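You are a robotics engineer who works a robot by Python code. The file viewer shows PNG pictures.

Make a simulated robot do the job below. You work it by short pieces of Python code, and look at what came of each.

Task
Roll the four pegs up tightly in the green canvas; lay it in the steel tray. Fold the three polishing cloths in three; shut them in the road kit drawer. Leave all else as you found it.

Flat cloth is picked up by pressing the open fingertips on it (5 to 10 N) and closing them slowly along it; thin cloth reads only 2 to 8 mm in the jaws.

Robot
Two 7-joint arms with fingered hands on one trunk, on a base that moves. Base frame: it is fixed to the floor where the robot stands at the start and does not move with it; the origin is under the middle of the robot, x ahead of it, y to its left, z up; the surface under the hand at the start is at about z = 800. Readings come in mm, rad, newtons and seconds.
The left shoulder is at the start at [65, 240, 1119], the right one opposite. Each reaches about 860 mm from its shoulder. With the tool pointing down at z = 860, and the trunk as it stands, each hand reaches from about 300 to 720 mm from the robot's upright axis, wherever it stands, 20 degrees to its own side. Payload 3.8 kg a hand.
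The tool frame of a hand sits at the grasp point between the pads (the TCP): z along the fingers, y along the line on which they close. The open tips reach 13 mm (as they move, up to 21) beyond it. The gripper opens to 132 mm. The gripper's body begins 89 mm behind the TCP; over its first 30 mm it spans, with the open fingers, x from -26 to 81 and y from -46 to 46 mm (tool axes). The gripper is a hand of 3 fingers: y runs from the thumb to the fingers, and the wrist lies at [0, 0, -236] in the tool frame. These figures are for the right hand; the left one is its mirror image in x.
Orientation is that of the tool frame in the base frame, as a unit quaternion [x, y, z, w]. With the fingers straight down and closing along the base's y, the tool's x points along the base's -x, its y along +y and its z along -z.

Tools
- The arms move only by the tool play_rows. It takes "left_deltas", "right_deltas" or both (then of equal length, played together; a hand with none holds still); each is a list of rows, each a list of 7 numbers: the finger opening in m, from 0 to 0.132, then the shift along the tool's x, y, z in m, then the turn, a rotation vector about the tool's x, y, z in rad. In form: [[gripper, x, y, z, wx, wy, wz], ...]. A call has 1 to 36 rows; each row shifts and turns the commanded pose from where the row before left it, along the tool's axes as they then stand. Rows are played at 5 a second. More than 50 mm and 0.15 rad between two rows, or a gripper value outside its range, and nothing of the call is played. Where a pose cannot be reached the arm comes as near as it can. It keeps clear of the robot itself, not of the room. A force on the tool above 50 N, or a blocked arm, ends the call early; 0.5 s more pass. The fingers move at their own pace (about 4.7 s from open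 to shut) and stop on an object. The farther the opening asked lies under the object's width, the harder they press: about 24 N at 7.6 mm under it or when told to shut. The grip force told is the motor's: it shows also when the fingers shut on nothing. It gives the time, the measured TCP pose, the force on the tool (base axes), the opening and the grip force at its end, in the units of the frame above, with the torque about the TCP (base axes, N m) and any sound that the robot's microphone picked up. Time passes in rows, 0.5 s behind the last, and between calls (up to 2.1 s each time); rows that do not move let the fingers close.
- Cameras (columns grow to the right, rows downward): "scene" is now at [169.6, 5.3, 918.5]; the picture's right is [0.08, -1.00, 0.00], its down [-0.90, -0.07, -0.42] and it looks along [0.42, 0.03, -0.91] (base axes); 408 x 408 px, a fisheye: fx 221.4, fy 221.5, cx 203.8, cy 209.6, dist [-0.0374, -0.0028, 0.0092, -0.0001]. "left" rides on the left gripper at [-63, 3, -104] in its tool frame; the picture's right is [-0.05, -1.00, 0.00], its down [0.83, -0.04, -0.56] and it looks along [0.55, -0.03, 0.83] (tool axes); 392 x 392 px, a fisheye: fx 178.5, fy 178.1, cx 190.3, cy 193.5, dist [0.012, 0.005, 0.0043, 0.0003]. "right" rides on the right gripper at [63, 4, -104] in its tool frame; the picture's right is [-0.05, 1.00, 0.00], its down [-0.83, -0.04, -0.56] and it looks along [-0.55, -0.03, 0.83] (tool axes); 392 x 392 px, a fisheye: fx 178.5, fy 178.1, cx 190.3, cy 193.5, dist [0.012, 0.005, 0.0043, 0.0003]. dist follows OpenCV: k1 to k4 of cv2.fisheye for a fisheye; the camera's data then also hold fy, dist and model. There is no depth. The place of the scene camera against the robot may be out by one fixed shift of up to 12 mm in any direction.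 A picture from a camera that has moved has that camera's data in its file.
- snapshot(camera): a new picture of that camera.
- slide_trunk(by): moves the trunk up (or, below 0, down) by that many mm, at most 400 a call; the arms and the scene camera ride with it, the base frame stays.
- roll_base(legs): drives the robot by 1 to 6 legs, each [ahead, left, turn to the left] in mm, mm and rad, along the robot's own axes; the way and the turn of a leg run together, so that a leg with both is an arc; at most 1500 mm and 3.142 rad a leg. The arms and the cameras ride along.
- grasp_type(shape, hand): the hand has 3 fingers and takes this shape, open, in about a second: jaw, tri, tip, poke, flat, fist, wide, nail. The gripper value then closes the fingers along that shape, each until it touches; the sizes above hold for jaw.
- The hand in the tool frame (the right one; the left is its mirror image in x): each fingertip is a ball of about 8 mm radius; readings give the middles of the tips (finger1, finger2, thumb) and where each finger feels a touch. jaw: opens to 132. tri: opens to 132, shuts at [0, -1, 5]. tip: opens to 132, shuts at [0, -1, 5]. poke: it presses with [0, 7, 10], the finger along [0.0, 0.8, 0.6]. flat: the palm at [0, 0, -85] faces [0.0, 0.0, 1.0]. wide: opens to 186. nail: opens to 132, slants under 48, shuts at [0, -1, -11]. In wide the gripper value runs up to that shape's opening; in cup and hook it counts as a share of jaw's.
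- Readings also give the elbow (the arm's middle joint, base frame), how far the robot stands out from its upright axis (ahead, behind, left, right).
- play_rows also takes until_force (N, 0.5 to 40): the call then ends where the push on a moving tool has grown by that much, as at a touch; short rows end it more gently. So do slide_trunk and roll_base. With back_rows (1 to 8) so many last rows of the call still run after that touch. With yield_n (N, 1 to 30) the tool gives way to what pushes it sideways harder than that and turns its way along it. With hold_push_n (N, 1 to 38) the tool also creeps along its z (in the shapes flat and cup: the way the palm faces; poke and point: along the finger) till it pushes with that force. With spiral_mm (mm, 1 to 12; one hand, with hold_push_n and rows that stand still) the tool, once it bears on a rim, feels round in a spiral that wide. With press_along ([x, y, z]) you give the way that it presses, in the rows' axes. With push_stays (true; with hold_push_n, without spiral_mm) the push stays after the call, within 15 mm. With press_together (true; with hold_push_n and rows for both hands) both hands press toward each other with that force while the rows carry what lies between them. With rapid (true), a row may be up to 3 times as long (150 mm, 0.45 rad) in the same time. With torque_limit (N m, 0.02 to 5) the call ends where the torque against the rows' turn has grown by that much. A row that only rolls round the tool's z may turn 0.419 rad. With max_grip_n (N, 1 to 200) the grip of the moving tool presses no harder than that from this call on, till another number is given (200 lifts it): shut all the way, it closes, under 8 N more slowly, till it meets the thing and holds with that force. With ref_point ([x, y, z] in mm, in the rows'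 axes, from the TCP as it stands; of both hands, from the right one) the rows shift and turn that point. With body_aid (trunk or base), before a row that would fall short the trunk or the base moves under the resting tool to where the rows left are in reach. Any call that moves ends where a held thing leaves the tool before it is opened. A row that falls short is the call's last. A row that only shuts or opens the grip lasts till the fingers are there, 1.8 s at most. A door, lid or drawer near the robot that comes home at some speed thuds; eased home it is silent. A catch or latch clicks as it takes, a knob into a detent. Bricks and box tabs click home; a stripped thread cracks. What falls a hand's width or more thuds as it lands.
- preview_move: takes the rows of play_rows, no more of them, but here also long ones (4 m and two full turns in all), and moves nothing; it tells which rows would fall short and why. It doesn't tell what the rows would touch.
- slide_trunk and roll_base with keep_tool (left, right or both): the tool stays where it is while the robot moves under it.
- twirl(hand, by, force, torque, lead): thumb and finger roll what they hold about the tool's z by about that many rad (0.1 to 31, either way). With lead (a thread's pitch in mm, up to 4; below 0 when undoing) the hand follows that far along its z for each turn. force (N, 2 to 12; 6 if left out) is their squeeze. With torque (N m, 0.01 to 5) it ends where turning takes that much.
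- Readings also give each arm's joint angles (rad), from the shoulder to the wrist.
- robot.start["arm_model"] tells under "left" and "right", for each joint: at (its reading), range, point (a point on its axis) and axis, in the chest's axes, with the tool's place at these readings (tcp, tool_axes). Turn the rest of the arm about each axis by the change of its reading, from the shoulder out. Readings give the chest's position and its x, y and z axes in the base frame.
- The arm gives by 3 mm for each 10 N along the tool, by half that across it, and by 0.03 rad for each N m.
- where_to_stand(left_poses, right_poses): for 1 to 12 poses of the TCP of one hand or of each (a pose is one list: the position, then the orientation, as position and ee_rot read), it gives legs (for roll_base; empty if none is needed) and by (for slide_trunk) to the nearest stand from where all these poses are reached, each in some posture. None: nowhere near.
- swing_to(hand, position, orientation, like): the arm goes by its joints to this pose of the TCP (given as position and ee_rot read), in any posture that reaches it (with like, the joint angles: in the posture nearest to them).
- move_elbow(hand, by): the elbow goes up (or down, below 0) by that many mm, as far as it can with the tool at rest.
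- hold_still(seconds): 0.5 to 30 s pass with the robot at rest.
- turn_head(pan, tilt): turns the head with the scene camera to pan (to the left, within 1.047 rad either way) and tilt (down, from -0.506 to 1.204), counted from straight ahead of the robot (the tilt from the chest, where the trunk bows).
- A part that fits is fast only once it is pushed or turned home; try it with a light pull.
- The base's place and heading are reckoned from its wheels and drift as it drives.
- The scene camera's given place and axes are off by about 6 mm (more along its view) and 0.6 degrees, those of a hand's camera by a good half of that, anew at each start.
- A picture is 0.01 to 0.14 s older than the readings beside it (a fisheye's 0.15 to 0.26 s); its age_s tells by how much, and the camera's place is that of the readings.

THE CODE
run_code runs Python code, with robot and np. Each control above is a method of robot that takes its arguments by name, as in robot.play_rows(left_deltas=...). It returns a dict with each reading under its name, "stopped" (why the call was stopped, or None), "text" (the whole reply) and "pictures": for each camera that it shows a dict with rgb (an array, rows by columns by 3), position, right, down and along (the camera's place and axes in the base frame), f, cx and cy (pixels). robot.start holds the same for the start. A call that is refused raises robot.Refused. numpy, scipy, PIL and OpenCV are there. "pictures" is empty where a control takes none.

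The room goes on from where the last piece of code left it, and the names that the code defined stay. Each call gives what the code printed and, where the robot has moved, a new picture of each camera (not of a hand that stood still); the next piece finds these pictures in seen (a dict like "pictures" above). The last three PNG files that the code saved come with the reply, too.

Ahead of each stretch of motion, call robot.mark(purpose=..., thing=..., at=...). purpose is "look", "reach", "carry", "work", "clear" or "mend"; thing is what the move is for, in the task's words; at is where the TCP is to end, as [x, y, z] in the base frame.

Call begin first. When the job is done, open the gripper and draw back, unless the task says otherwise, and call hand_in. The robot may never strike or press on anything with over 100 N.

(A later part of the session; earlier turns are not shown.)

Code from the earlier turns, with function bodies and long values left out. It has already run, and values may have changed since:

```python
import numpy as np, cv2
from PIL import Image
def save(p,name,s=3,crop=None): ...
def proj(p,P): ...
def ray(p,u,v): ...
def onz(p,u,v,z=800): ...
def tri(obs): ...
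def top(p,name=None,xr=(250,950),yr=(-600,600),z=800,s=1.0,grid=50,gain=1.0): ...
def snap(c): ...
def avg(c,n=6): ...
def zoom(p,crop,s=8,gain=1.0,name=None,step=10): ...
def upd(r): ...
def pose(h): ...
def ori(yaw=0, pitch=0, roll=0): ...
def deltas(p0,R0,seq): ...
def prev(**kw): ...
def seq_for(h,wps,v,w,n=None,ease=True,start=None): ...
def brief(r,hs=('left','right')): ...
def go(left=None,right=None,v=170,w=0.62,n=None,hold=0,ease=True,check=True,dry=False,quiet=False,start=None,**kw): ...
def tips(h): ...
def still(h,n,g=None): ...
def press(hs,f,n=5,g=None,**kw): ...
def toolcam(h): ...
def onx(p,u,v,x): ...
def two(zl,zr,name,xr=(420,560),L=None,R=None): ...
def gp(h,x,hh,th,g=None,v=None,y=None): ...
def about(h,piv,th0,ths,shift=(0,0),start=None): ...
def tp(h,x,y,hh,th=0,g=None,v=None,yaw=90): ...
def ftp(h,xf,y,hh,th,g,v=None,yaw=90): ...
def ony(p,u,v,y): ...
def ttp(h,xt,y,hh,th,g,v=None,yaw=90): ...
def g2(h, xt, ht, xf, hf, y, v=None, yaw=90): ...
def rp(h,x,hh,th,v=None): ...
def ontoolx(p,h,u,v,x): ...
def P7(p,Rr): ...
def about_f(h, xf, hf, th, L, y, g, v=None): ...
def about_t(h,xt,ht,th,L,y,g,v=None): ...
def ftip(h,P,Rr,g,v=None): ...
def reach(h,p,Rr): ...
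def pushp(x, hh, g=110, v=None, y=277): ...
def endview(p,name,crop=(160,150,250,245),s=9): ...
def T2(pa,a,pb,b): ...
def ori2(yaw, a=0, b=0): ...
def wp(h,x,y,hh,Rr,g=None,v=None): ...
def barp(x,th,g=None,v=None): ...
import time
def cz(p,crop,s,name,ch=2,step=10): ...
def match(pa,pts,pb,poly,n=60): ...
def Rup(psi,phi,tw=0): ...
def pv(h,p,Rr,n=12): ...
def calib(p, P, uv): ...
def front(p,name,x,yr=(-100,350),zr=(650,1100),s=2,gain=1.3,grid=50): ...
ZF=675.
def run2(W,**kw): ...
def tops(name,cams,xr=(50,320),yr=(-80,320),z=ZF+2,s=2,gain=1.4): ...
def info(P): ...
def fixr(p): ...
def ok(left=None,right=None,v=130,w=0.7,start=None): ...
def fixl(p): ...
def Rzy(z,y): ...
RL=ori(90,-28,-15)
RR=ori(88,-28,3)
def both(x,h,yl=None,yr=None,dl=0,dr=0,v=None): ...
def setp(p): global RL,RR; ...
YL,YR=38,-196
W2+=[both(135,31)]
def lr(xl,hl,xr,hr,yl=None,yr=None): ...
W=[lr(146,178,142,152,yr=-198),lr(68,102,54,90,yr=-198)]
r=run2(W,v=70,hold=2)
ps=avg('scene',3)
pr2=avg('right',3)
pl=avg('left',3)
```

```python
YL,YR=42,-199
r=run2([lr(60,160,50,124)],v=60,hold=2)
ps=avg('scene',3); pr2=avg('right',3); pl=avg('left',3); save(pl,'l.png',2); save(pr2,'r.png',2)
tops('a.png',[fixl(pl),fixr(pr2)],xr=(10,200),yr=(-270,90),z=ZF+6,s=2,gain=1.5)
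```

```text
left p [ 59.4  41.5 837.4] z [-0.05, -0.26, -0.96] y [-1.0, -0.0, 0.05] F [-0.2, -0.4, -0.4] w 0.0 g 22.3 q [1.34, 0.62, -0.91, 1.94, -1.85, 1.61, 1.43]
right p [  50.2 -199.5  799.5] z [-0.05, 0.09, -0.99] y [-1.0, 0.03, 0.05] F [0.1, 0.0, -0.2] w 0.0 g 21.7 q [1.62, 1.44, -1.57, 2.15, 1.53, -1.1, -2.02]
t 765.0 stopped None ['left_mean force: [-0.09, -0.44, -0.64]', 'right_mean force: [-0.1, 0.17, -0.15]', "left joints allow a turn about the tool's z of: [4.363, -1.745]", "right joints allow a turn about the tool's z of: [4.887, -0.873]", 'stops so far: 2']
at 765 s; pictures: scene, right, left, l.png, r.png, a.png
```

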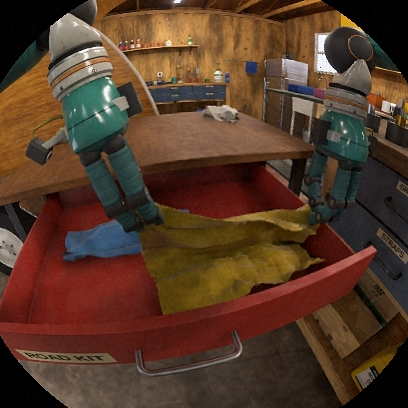

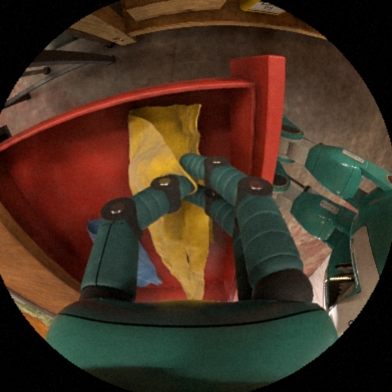

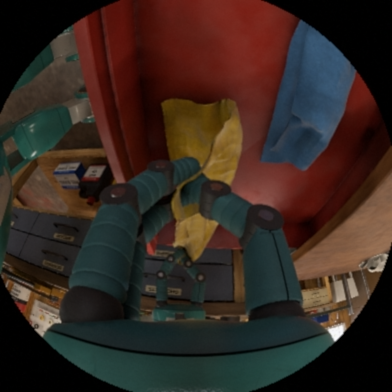

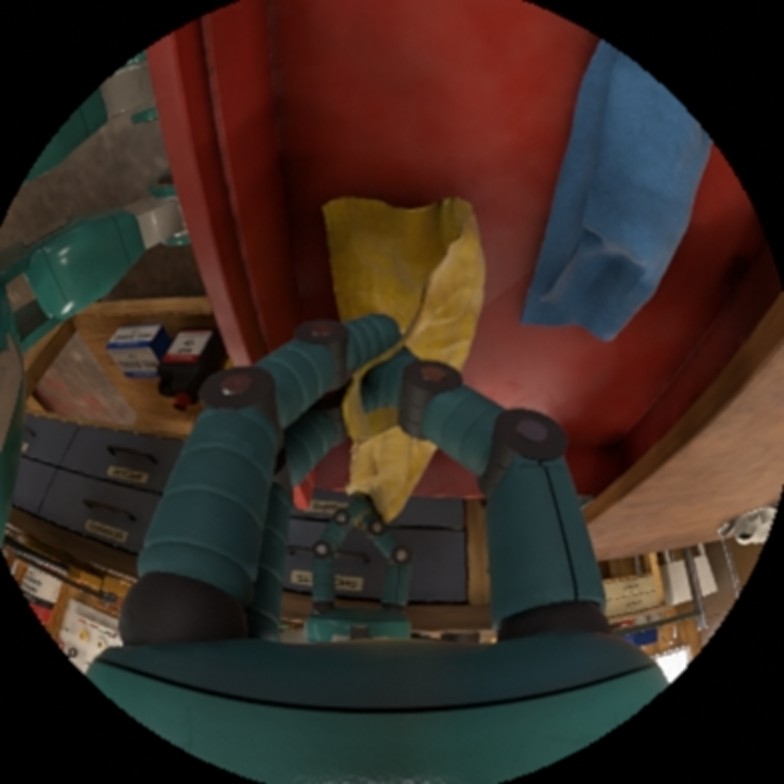

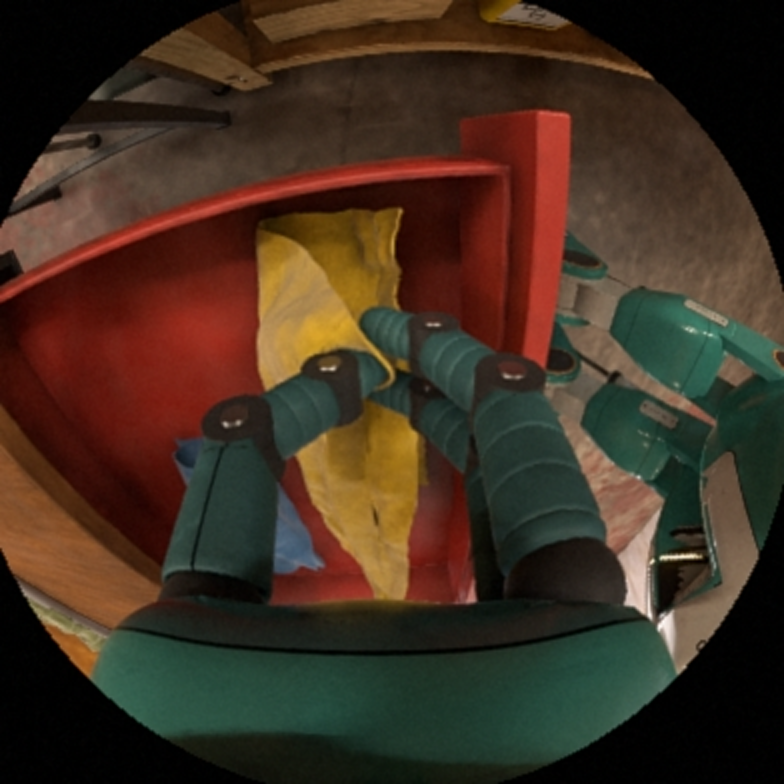

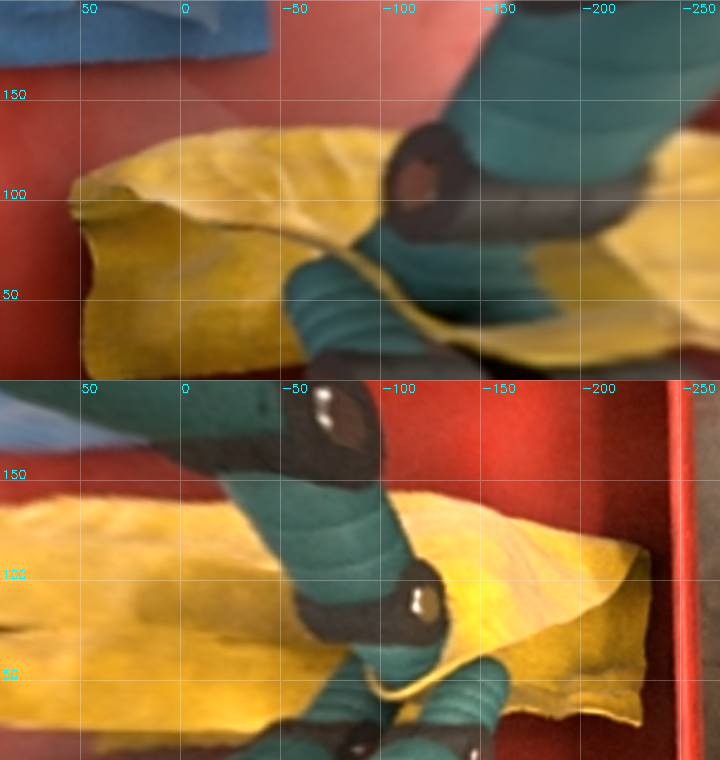

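```python
from scipy.optimize import minimize
def strip_sim(path,S=268,c=22,mu=0.35,N=54,th0=None,step=6,rec=None):
    l=S/N; B=c**3
    th=np.full(N,-np.pi/2) if th0 is None else th0.copy()   # from the grip to the hem
    def pts(th,g): return np.c_[g[0]+np.cumsum(l*np.cos(th)),g[1]+np.cumsum(l*np.sin(th))]
    g=np.array(path[0],float); P=pts(th,g); out=[]
    kc=40.0
    for tgt in path[1:]:
        tgt=np.array(tgt,float); n=max(1,int(np.ceil(np.linalg.norm(tgt-g)/step))); g0=g.copy()
        for k in range(1,n+1):
            g=g0+(tgt-g0)*k/n; X0=P[:,0].copy()
            Nf=kc*np.maximum(-P[:,1]+1.0,0)
            for it in range(2):
                def E(t):
                    Q=pts(t,g); pen=np.maximum(1.0-Q[:,1],0); dx=Q[:,0]-X0; rr=np.sqrt(dx*dx+0.04); dt=np.diff(t)
                    e=l*Q[:,1].sum()+0.5*B/l*(dt@dt)+0.5*kc*(pen@pen)+mu*(Nf@rr)
                    gx=mu*Nf*dx/rr; gz=l-kc*pen
                    sx=np.cumsum(gx[::-1])[::-1]; sz=np.cumsum(gz[::-1])[::-1]
                    gr=l*(-np.sin(t)*sx+np.cos(t)*sz); gr[:-1]-=B/l*dt; gr[1:]+=B/l*dt
                    return e,gr
                t0=th+(1e-3*np.sign(tgt[0]-g0[0]+1e-9)*-np.linspace(0,1,N)**4 if it==0 else 0)
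                th=minimize(E,t0,jac=True,method='L-BFGS-B',options=dict(maxiter=400)).x
                Nf=kc*np.maximum(1.0-pts(th,g)[:,1],0)
            P=pts(th,g)
        out.append(np.vstack([g,P]))
    return out,th
def desc(Q,S=268):
    x=Q[::-1,0]; l=S/(len(x)-1); dd=np.sign(np.diff(x)); ix=[i for i in range(1,len(dd)) if dd[i]!=dd[i-1]]
    return 'hem %.0f '%x[0]+' '.join('fold x%.0f s%.0f z%.0f'%(x[i],i*l,Q[::-1][i,1]) for i in ix[:3])
t=time.time()
for c in (18,25,32):
    for mu in (0.25,0.5):
        o,_=strip_sim([(62,272),(66,256),(115,220),(174,172),(146,178),(68,102),(60,160)],c=c,mu=mu)
        print(c,mu,'|',desc(o[2]),'|',desc(o[4]),'|',desc(o[5]),round(time.time()-t))
```

```text
18 0.25 | hem 58  | hem 56 fold x144 s94 z11 fold x66 s203 z38 | hem 55 fold x135 s84 z10 0
18 0.5 | hem 61  | hem 60 fold x146 s89 z7 fold x66 s208 z42 | hem 60 fold x136 s79 z8 1
25 0.25 | hem 56  | hem 53 fold x164 s119 z15 | hem 52 fold x140 s99 z19 1
25 0.5 | hem 60 fold x176 s164 z68 | hem 59 fold x164 s114 z15 | hem 59 fold x144 s94 z17 1
32 0.25 | hem 54 fold x175 s189 z93 | hem 50 fold x170 s129 z18 | hem 48 fold x141 s104 z22 1
32 0.5 | hem 60 fold x179 s164 z68 | hem 58 fold x174 s124 z17 | hem 58 fold x147 s99 z20 2
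at 765 s; pictures: none, as the robot has not moved
```

```python
import itertools
def show(outs,name,xr=(-20,220),zr=(-5,220),s=4):
    im=np.full((int((zr[1]-zr[0])*s),int((xr[1]-xr[0])*s),3),255,np.uint8)
    for x in range(0,xr[1],20): cv2.line(im,(int((x-xr[0])*s),0),(int((x-xr[0])*s),im.shape[0]),(225,225,225),1); cv2.putText(im,str(x),(int((x-xr[0])*s),12),0,0.4,(0,0,0),1)
    for i,Q in enumerate(outs):
        col=[(200,0,0),(0,140,0),(0,0,220),(200,120,0),(150,0,150),(0,150,150),(0,0,0)][i%7]
        cv2.polylines(im,[np.c_[(Q[:,0]-xr[0])*s,(zr[1]-Q[:,1])*s].astype(np.int32)],False,col,2)
    Image.fromarray(im).save(name)
for c in (21,25):
  for h1,xa,ha,xb,hb in [(185,60,130,42,85),(185,50,120,38,75),(195,55,135,35,85),(185,45,125,35,90)]:
    o,_=strip_sim([(62,272),(66,256),(115,222),(158,h1),(120,h1-8),(xa,ha),(xb,hb),(70,52),(125,28)],c=c,mu=0.3)
    print(c,(h1,xa,ha,xb,hb),'|',desc(o[4]),'|',desc(o[5]),'|',desc(o[-1]))
o,_=strip_sim([(62,272),(66,256),(115,222),(158,185),(120,177),(50,120),(38,75),(70,52),(125,28)],c=24,mu=0.3); show(o[2:],'a.png')
```

```text
21 (185, 60, 130, 42, 85) | hem 58 fold x145 s94 z12 | hem 58 fold x131 s79 z11 fold x26 s203 z23 | hem 58 fold x132 s79 z10 fold x48 s179 z11
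21 (185, 50, 120, 38, 75) | hem 58 fold x126 s74 z11 fold x47 s194 z46 | hem 58 fold x127 s74 z10 fold x14 s208 z21 | hem 58 fold x128 s74 z9 fold x48 s169 z9
21 (195, 55, 135, 35, 85) | hem 58 fold x140 s89 z12 | hem 58 fold x125 s74 z12 fold x16 s203 z24 | hem 58 fold x126 s74 z11 fold x46 s169 z11
21 (185, 45, 125, 35, 90) | hem 58 fold x122 s69 z10 fold x42 s189 z46 | hem 58 fold x122 s69 z10 fold x16 s199 z23 | hem 58 fold x123 s69 z9 fold x43 s164 z9
25 (185, 60, 130, 42, 85) | hem 57 fold x154 s104 z14 | hem 57 fold x136 s84 z11 fold x36 s218 z36 | hem 57 fold x216 s164 z11
25 (185, 50, 120, 38, 75) | hem 57 fold x148 s99 z14 | hem 57 fold x136 s84 z11 fold x27 s223 z32 | hem 56 fold x215 s164 z10
25 (195, 55, 135, 35, 85) | hem 57 fold x150 s99 z13 | hem 57 fold x131 s79 z11 fold x26 s218 z36 | hem 57 fold x216 s164 z11
25 (185, 45, 125, 35, 90) | hem 57 fold x144 s94 z13 | hem 57 fold x127 s74 z9 fold x25 s208 z31 | hem 56 fold x215 s164 z10
at 765 s; pictures: a.png
```

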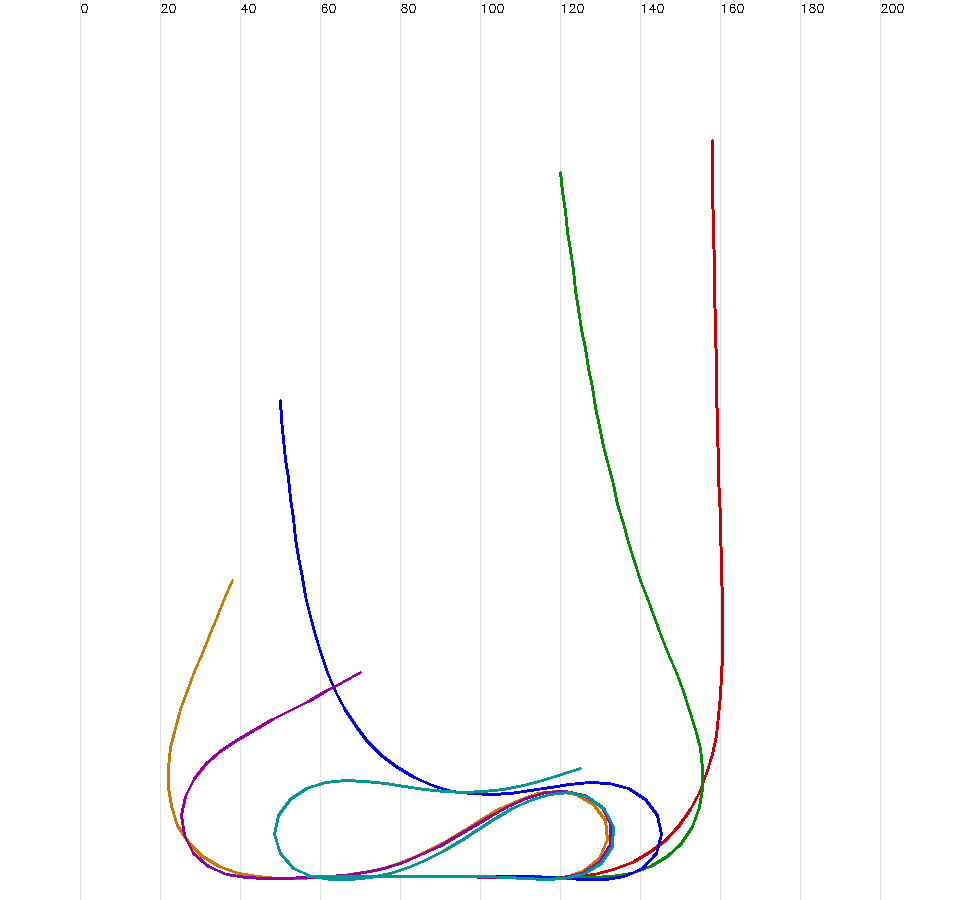

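```python
setp(0)
robot.mark(purpose='mend',thing='fold the yellow polishing cloth in three',at=[182,-199,842])
r=run2([lr(115,182,108,156),lr(185,185,182,167)],v=90,hold=2)
ps=avg('scene',3); pr2=avg('right',3); pl=avg('left',3); save(pl,'l.png',2); save(pr2,'r.png',2)
tops('a.png',[fixl(pl),fixr(pr2),ps],xr=(10,200),yr=(-270,90),z=ZF+6,s=2,gain=1.5)
```

```text
left p [184.4  42.9 863.9] z [0.0, -0.26, -0.97] y [-1.0, -0.0, -0.0] F [-0.1, -0.6, -0.4] w 0.0 g 22.4 q [1.51, 0.56, -0.88, 1.48, -1.82, 1.58, 1.1]
right p [ 182.3 -199.1  841.2] z [-0.0, 0.08, -1.0] y [-1.0, 0.04, 0.01] F [-0.1, 0.2, -0.5] w 0.0 g 22.0 q [1.72, 1.25, -1.5, 1.69, 1.7, -1.24, -2.29]
t 767.5 stopped None ['left_mean force: [-0.11, -0.46, -0.46]', 'right_mean force: [-0.09, 0.23, -0.36]', "left joints allow a turn about the tool's z of: [4.014, -2.094]", "right joints allow a turn about the tool's z of: [5.585, -0.698]", 'stops so far: 2']
at 768 s; pictures: scene, right, left, l.png, r.png, a.png
```

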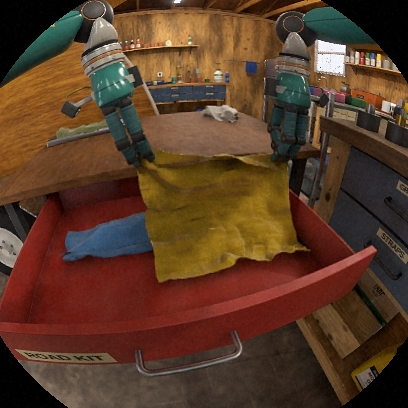

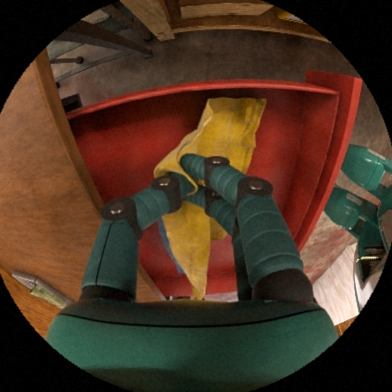

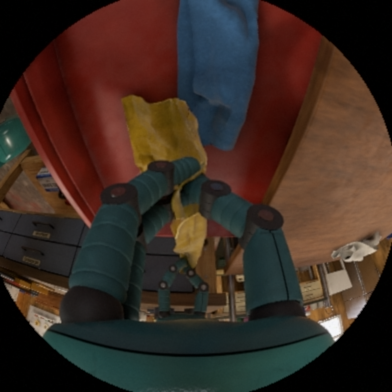

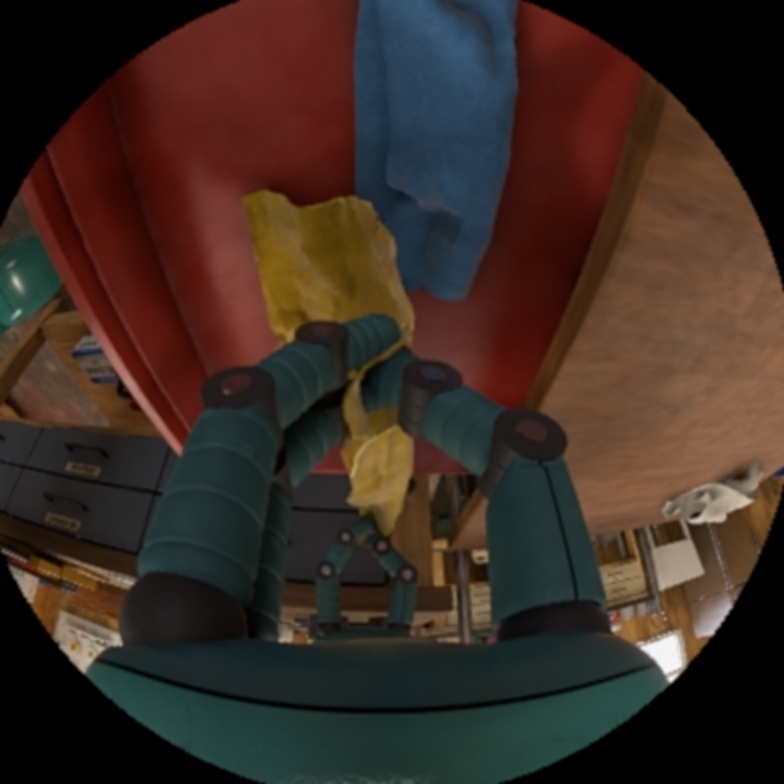

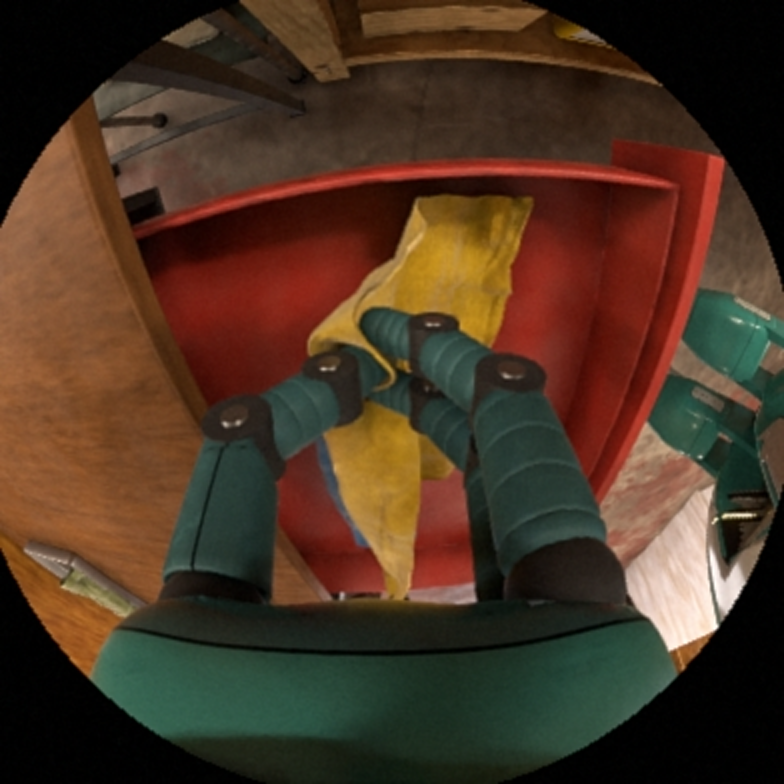

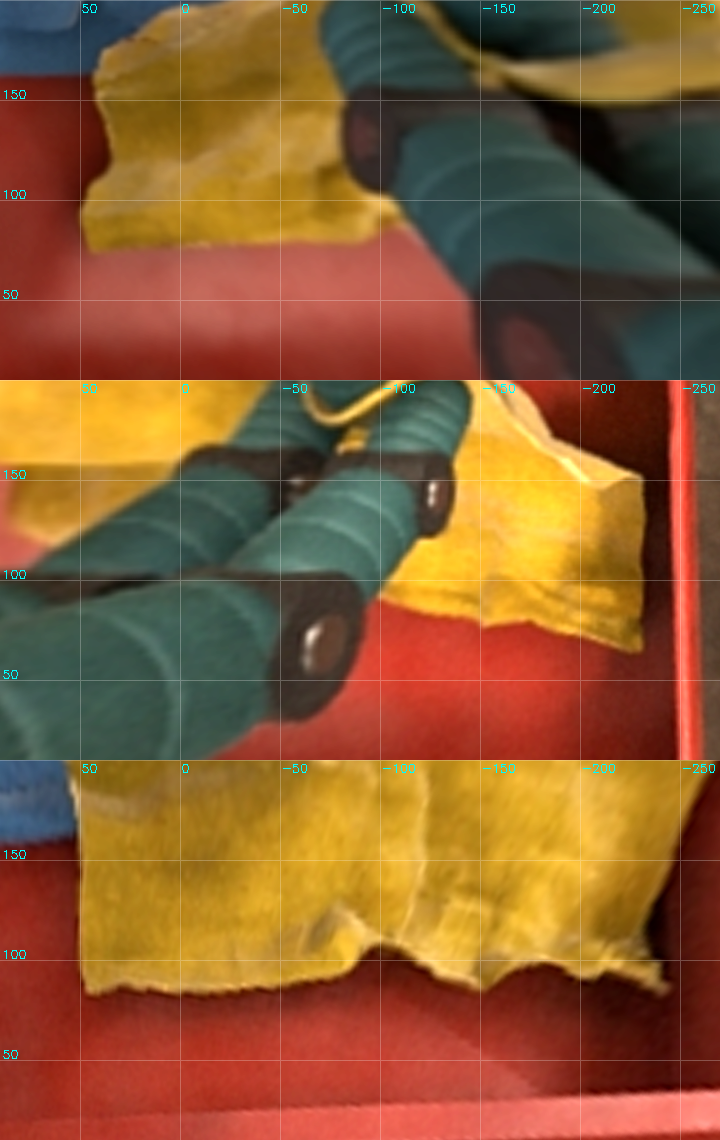

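```python
setp(3)
robot.mark(purpose='work',thing='fold the yellow polishing cloth in three',at=[68,-199,778])
r=run2([lr(135,172,125,153),lr(76,120,68,103)],v=80,hold=2)
ps=avg('scene',3); pr2=avg('right',3); pl=avg('left',3); save(pl,'l.png',2); save(pr2,'r.png',2)
tops('a.png',[fixl(pl),fixr(pr2),ps],xr=(10,200),yr=(-270,90),z=ZF+6,s=2,gain=1.5)
```

```text
left p [ 75.7  41.6 797.8] z [-0.05, -0.25, -0.97] y [-1.0, -0.0, 0.06] F [0.3, -0.1, -0.2] w 0.0 g 21.7 q [1.29, 0.6, -0.94, 1.83, -1.92, 1.55, 1.34]
right p [  67.4 -198.8  778.1] z [-0.05, 0.1, -0.99] y [-1.0, 0.03, 0.06] F [-0.1, 0.1, -0.3] w 0.0 g 22.0 q [1.57, 1.38, -1.57, 2.06, 1.53, -1.08, -2.07]
t 770.4 stopped None ['left_mean force: [0.2, -0.05, -0.21]', 'right_mean force: [-0.19, -0.1, -0.46]', "left joints allow a turn about the tool's z of: [4.363, -1.92]", "right joints allow a turn about the tool's z of: [5.061, -0.873]", 'stops so far: 2']
at 771 s; pictures: scene, right, left, l.png, r.png, a.png
```

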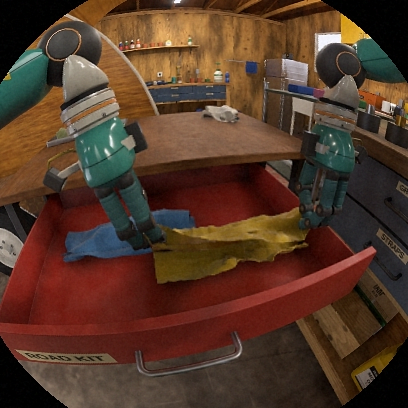

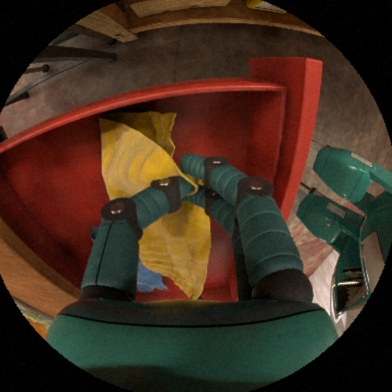

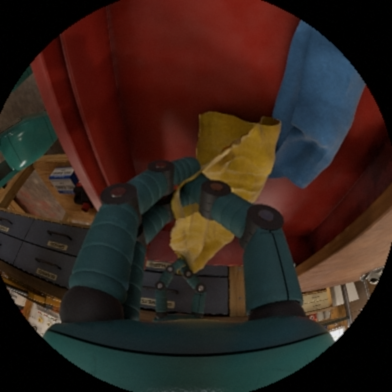

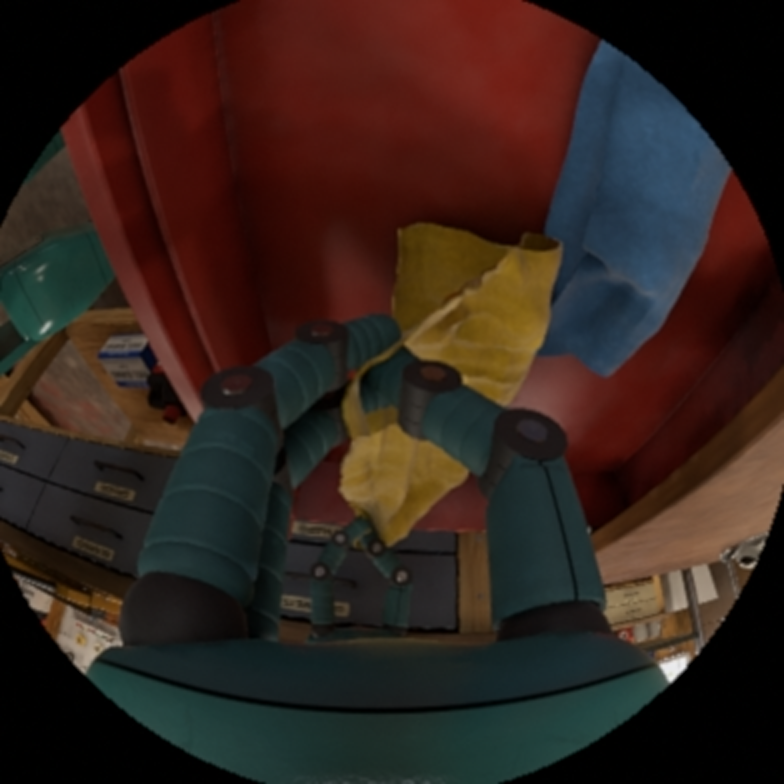

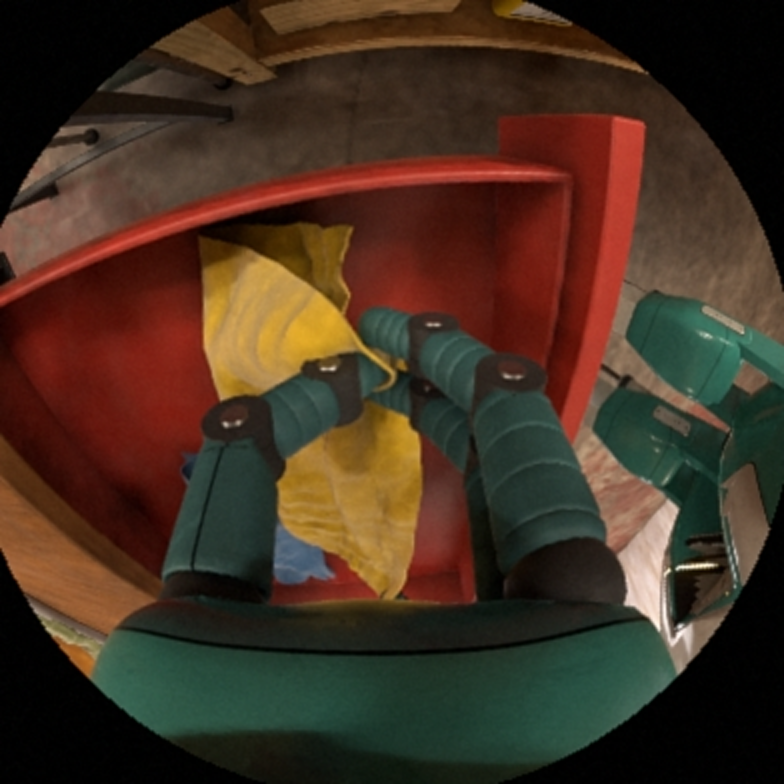

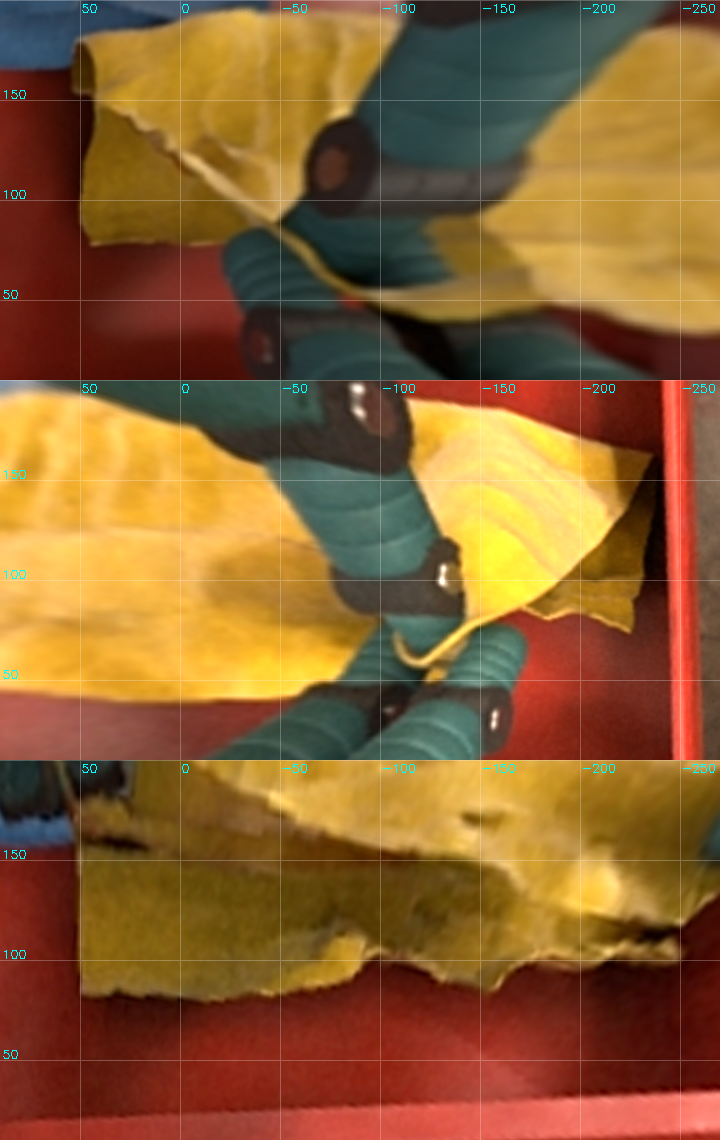

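```python
setp(8)
r=run2([lr(62,84,56,72)],v=55,hold=2)
ps=avg('scene',3); pr2=avg('right',3); pl=avg('left',3); save(pl,'l.png',2); save(pr2,'r.png',2)
tops('a.png',[fixl(pl),fixr(pr2),ps],xr=(10,200),yr=(-270,90),z=ZF+8,s=2,gain=1.5)
```

```text
left p [ 62.6  41.7 761.5] z [-0.13, -0.26, -0.96] y [-0.99, 0.0, 0.13] F [0.2, 0.1, -0.2] w 0.0 g 21.8 q [1.24, 0.58, -0.97, 1.77, -1.9, 1.52, 1.29]
right p [  56.4 -199.4  747.4] z [-0.14, 0.09, -0.99] y [-0.99, 0.03, 0.14] F [-0.5, -0.2, 0.1] w 0.0 g 22.2 q [1.55, 1.32, -1.62, 1.98, 1.57, -1.07, -2.1]
t 772.2 stopped None ['left_mean force: [0.18, 0.2, -0.16]', 'right_mean force: [-0.16, -0.11, -0.09]', "left joints allow a turn about the tool's z of: [4.363, -1.92]", "right joints allow a turn about the tool's z of: [5.061, -0.873]", 'stops so far: 2']
at 772 s; pictures: scene, right, left, l.png, r.png, a.png
```

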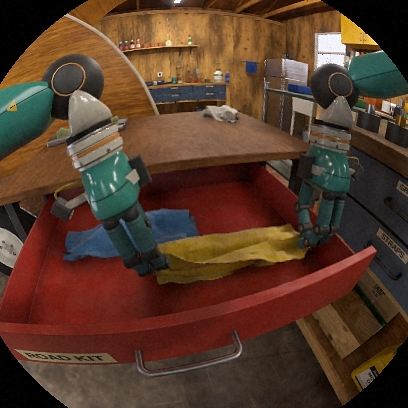

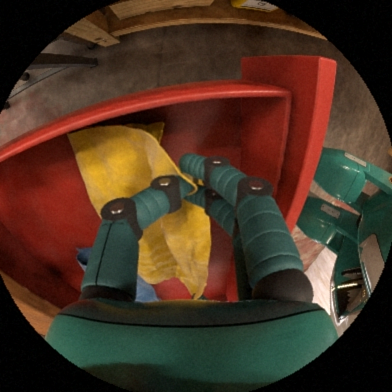

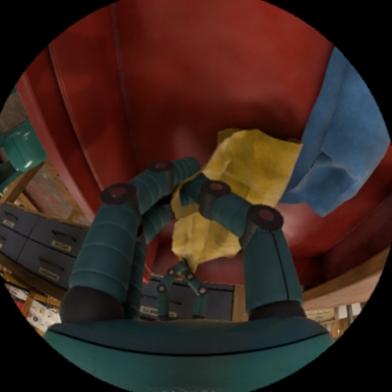

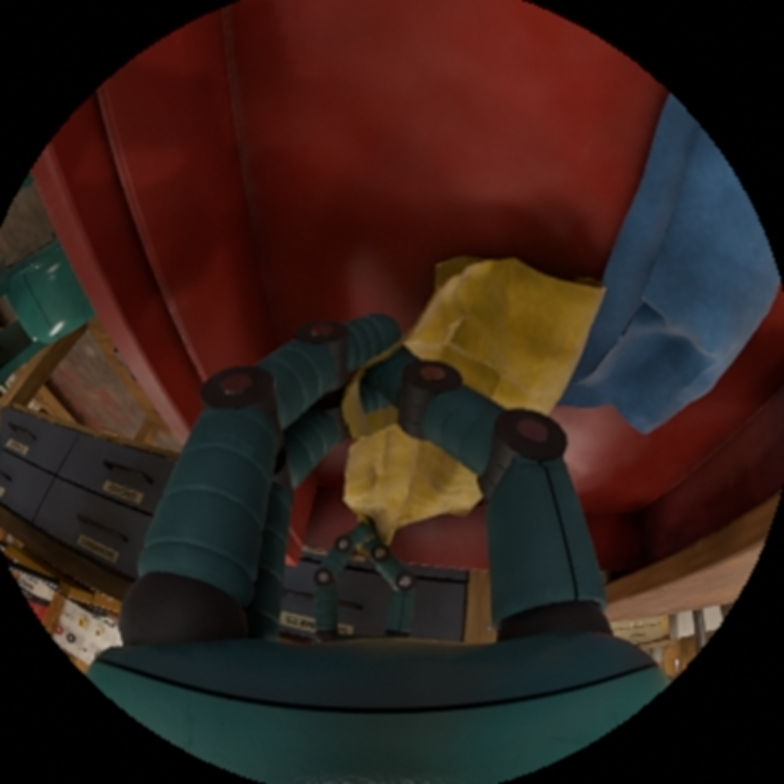

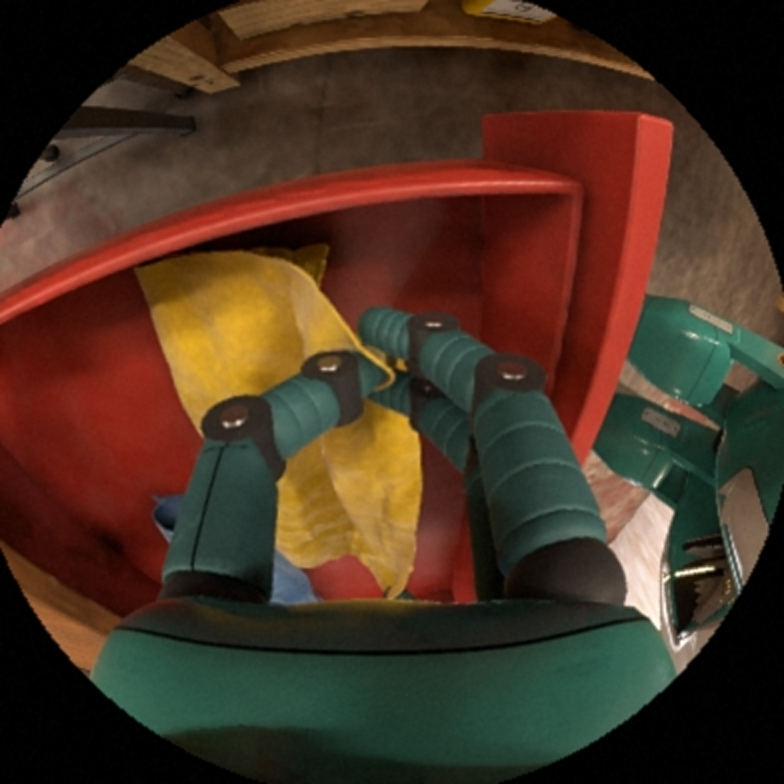

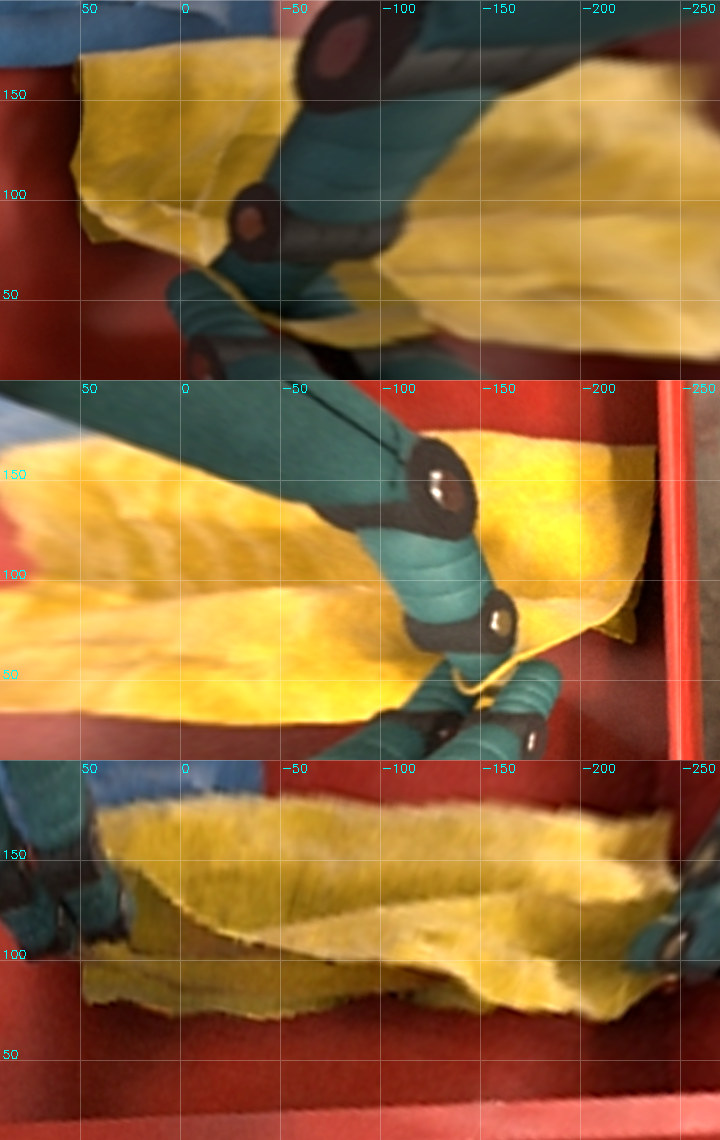

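```python
setp(14); W=[lr(66,62,60,54)]
setp(24); W+=[lr(100,47,90,43)]
setp(28); W+=[lr(140,33,124,32)]
print(ok(left=[w[0] for w in W],right=[w[1] for w in W]))
r=run2(W,v=55,hold=2); print(r['right_elbow'])
ps=avg('scene',3); pr2=avg('right',3); pl=avg('left',3); save(pl,'l.png',2); save(pr2,'r.png',2)
zoom(ps,(120,180,340,310),4,1.5,'a.png',20)
```

```text
OK
left p [139.5  43.3 710.7] z [-0.45, -0.26, -0.85] y [-0.88, -0.0, 0.47] F [-0.2, 1.1, -0.4] w 0.0 g 22.2 q [1.42, 0.28, -0.96, 0.77, -1.62, 1.61, 0.72]
right p [ 123.6 -199.2  706.7] z [-0.47, 0.08, -0.88] y [-0.88, 0.04, 0.48] F [-0.1, 0.1, -0.4] w 0.0 g 21.5 q [1.52, 0.91, -1.59, 1.17, 1.96, -1.42, -2.58]
t 775.5 stopped None ['left_mean force: [0.08, 1.25, -0.5]', 'right_mean force: [0.19, -0.17, -0.16]', "left joints allow a turn about the tool's z of: [3.665, -2.269]", "right joints allow a turn about the tool's z of: [5.934, -0.349]", 'stops so far: 2']
[7.0, -343.9, 1062.0]
at 778 s; pictures: scene, right, left, l.png, r.png, a.png
```

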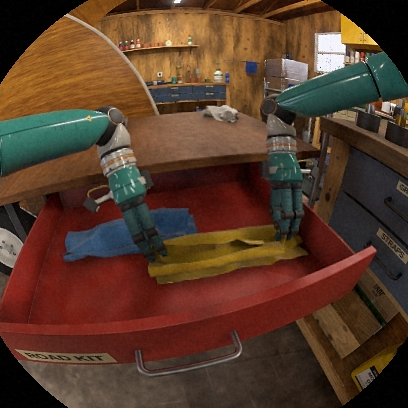

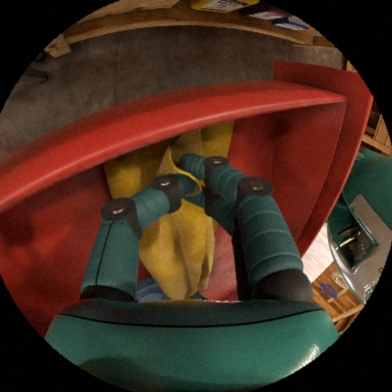

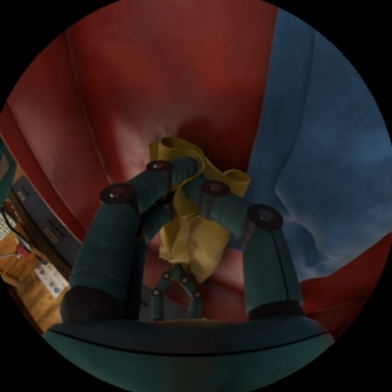

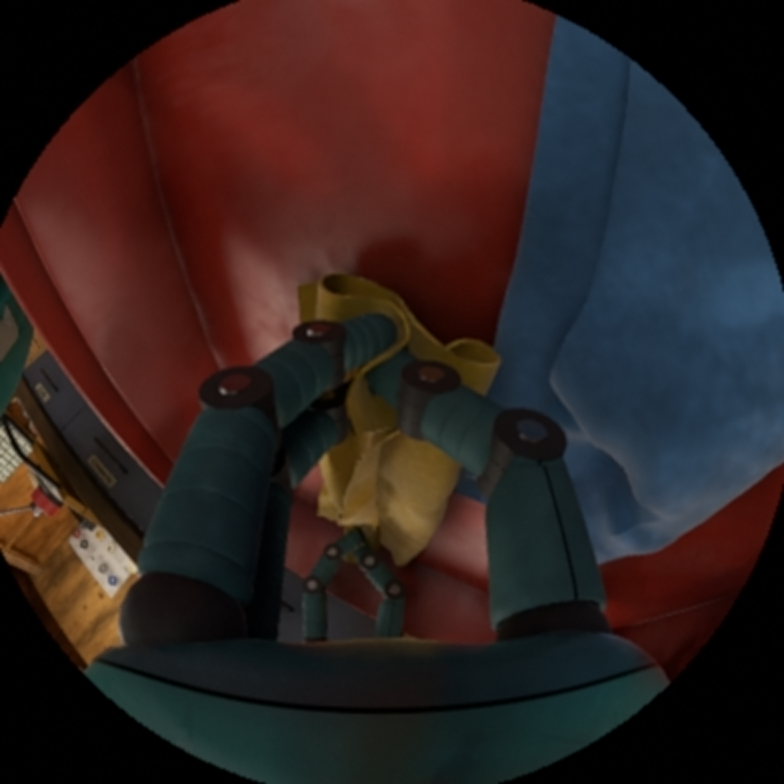

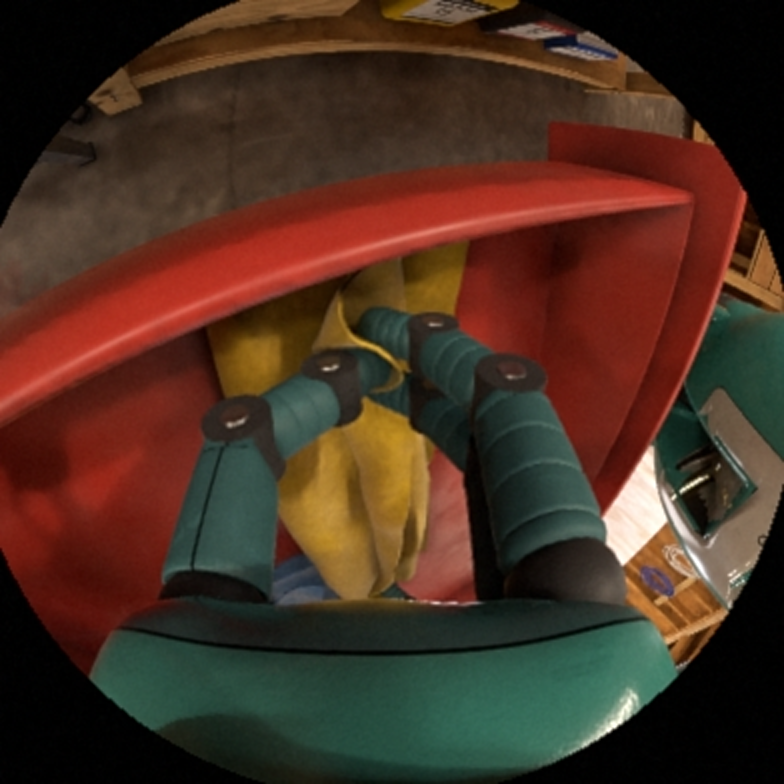

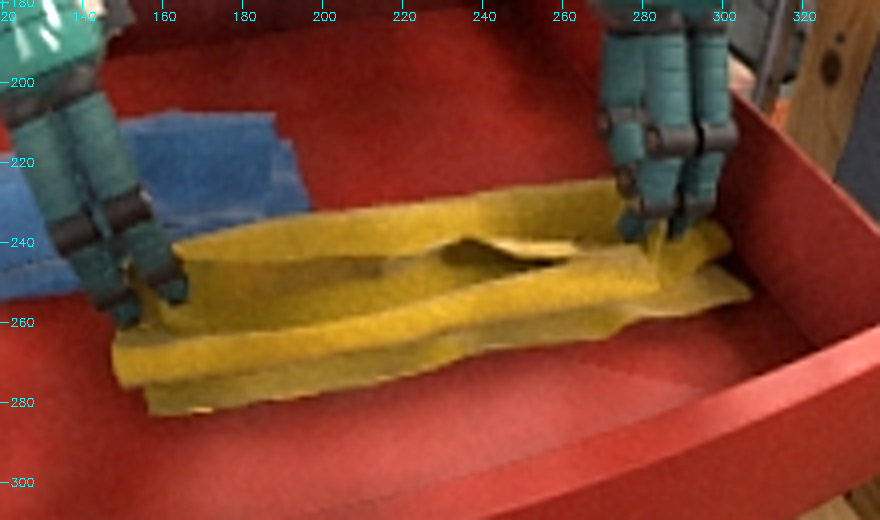

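```python
robot.mark(purpose='clear',thing='yellow polishing cloth',at=[150,-195,790])
pL,pR=pose('left')[0],pose('right')[0]
r=go(left=[(pL+[2,0,2],RL,18)],right=[(pR+[2,0,2],RR,18)],n=2,hold=3,quiet=True)
zl,zr=RL.apply([0,0,1]),RR.apply([0,0,1])
RL1,RR1=RL,RR; setp(5)
r=go(left=[(pL-zl*32,RL1,18),((150,48,795),RL,18)],right=[(pR-zr*32,RR1,18),((140,-195,790),RR,18)],v=70,hold=1)
ps=avg('scene',4); pr2=avg('right',4); pl=avg('left',4); zoom(ps,(120,180,340,310),4,1.5,'s.png',20)
tops('a.png',[fixl(pl),fixr(pr2),ps],xr=(30,220),yr=(-270,90),z=ZF+12,s=2,gain=1.5); zoom(pr2,(110,90,270,300),4.5,1.5,'r.png')
```

```text
left p [149.8  48.4 794.8] z [-0.08, -0.26, -0.96] y [-1.0, -0.0, 0.09] F [0.1, 0.3, -0.5] w 18.8 g 0.0 q [1.39, 0.56, -0.95, 1.5, -1.81, 1.5, 1.1]
right p [ 140.8 -195.2  790.1] z [-0.08, 0.09, -0.99] y [-1.0, 0.04, 0.09] F [0.1, -0.6, -0.4] w 18.5 g 0.0 q [1.64, 1.24, -1.56, 1.74, 1.69, -1.16, -2.26]
t 781.6 stopped None ["left joints allow a turn about the tool's z of: [4.014, -2.094]", "right joints allow a turn about the tool's z of: [5.236, -0.698]", 'stops so far: 2']
at 782 s; pictures: scene, right, left, s.png, a.png, r.png
```

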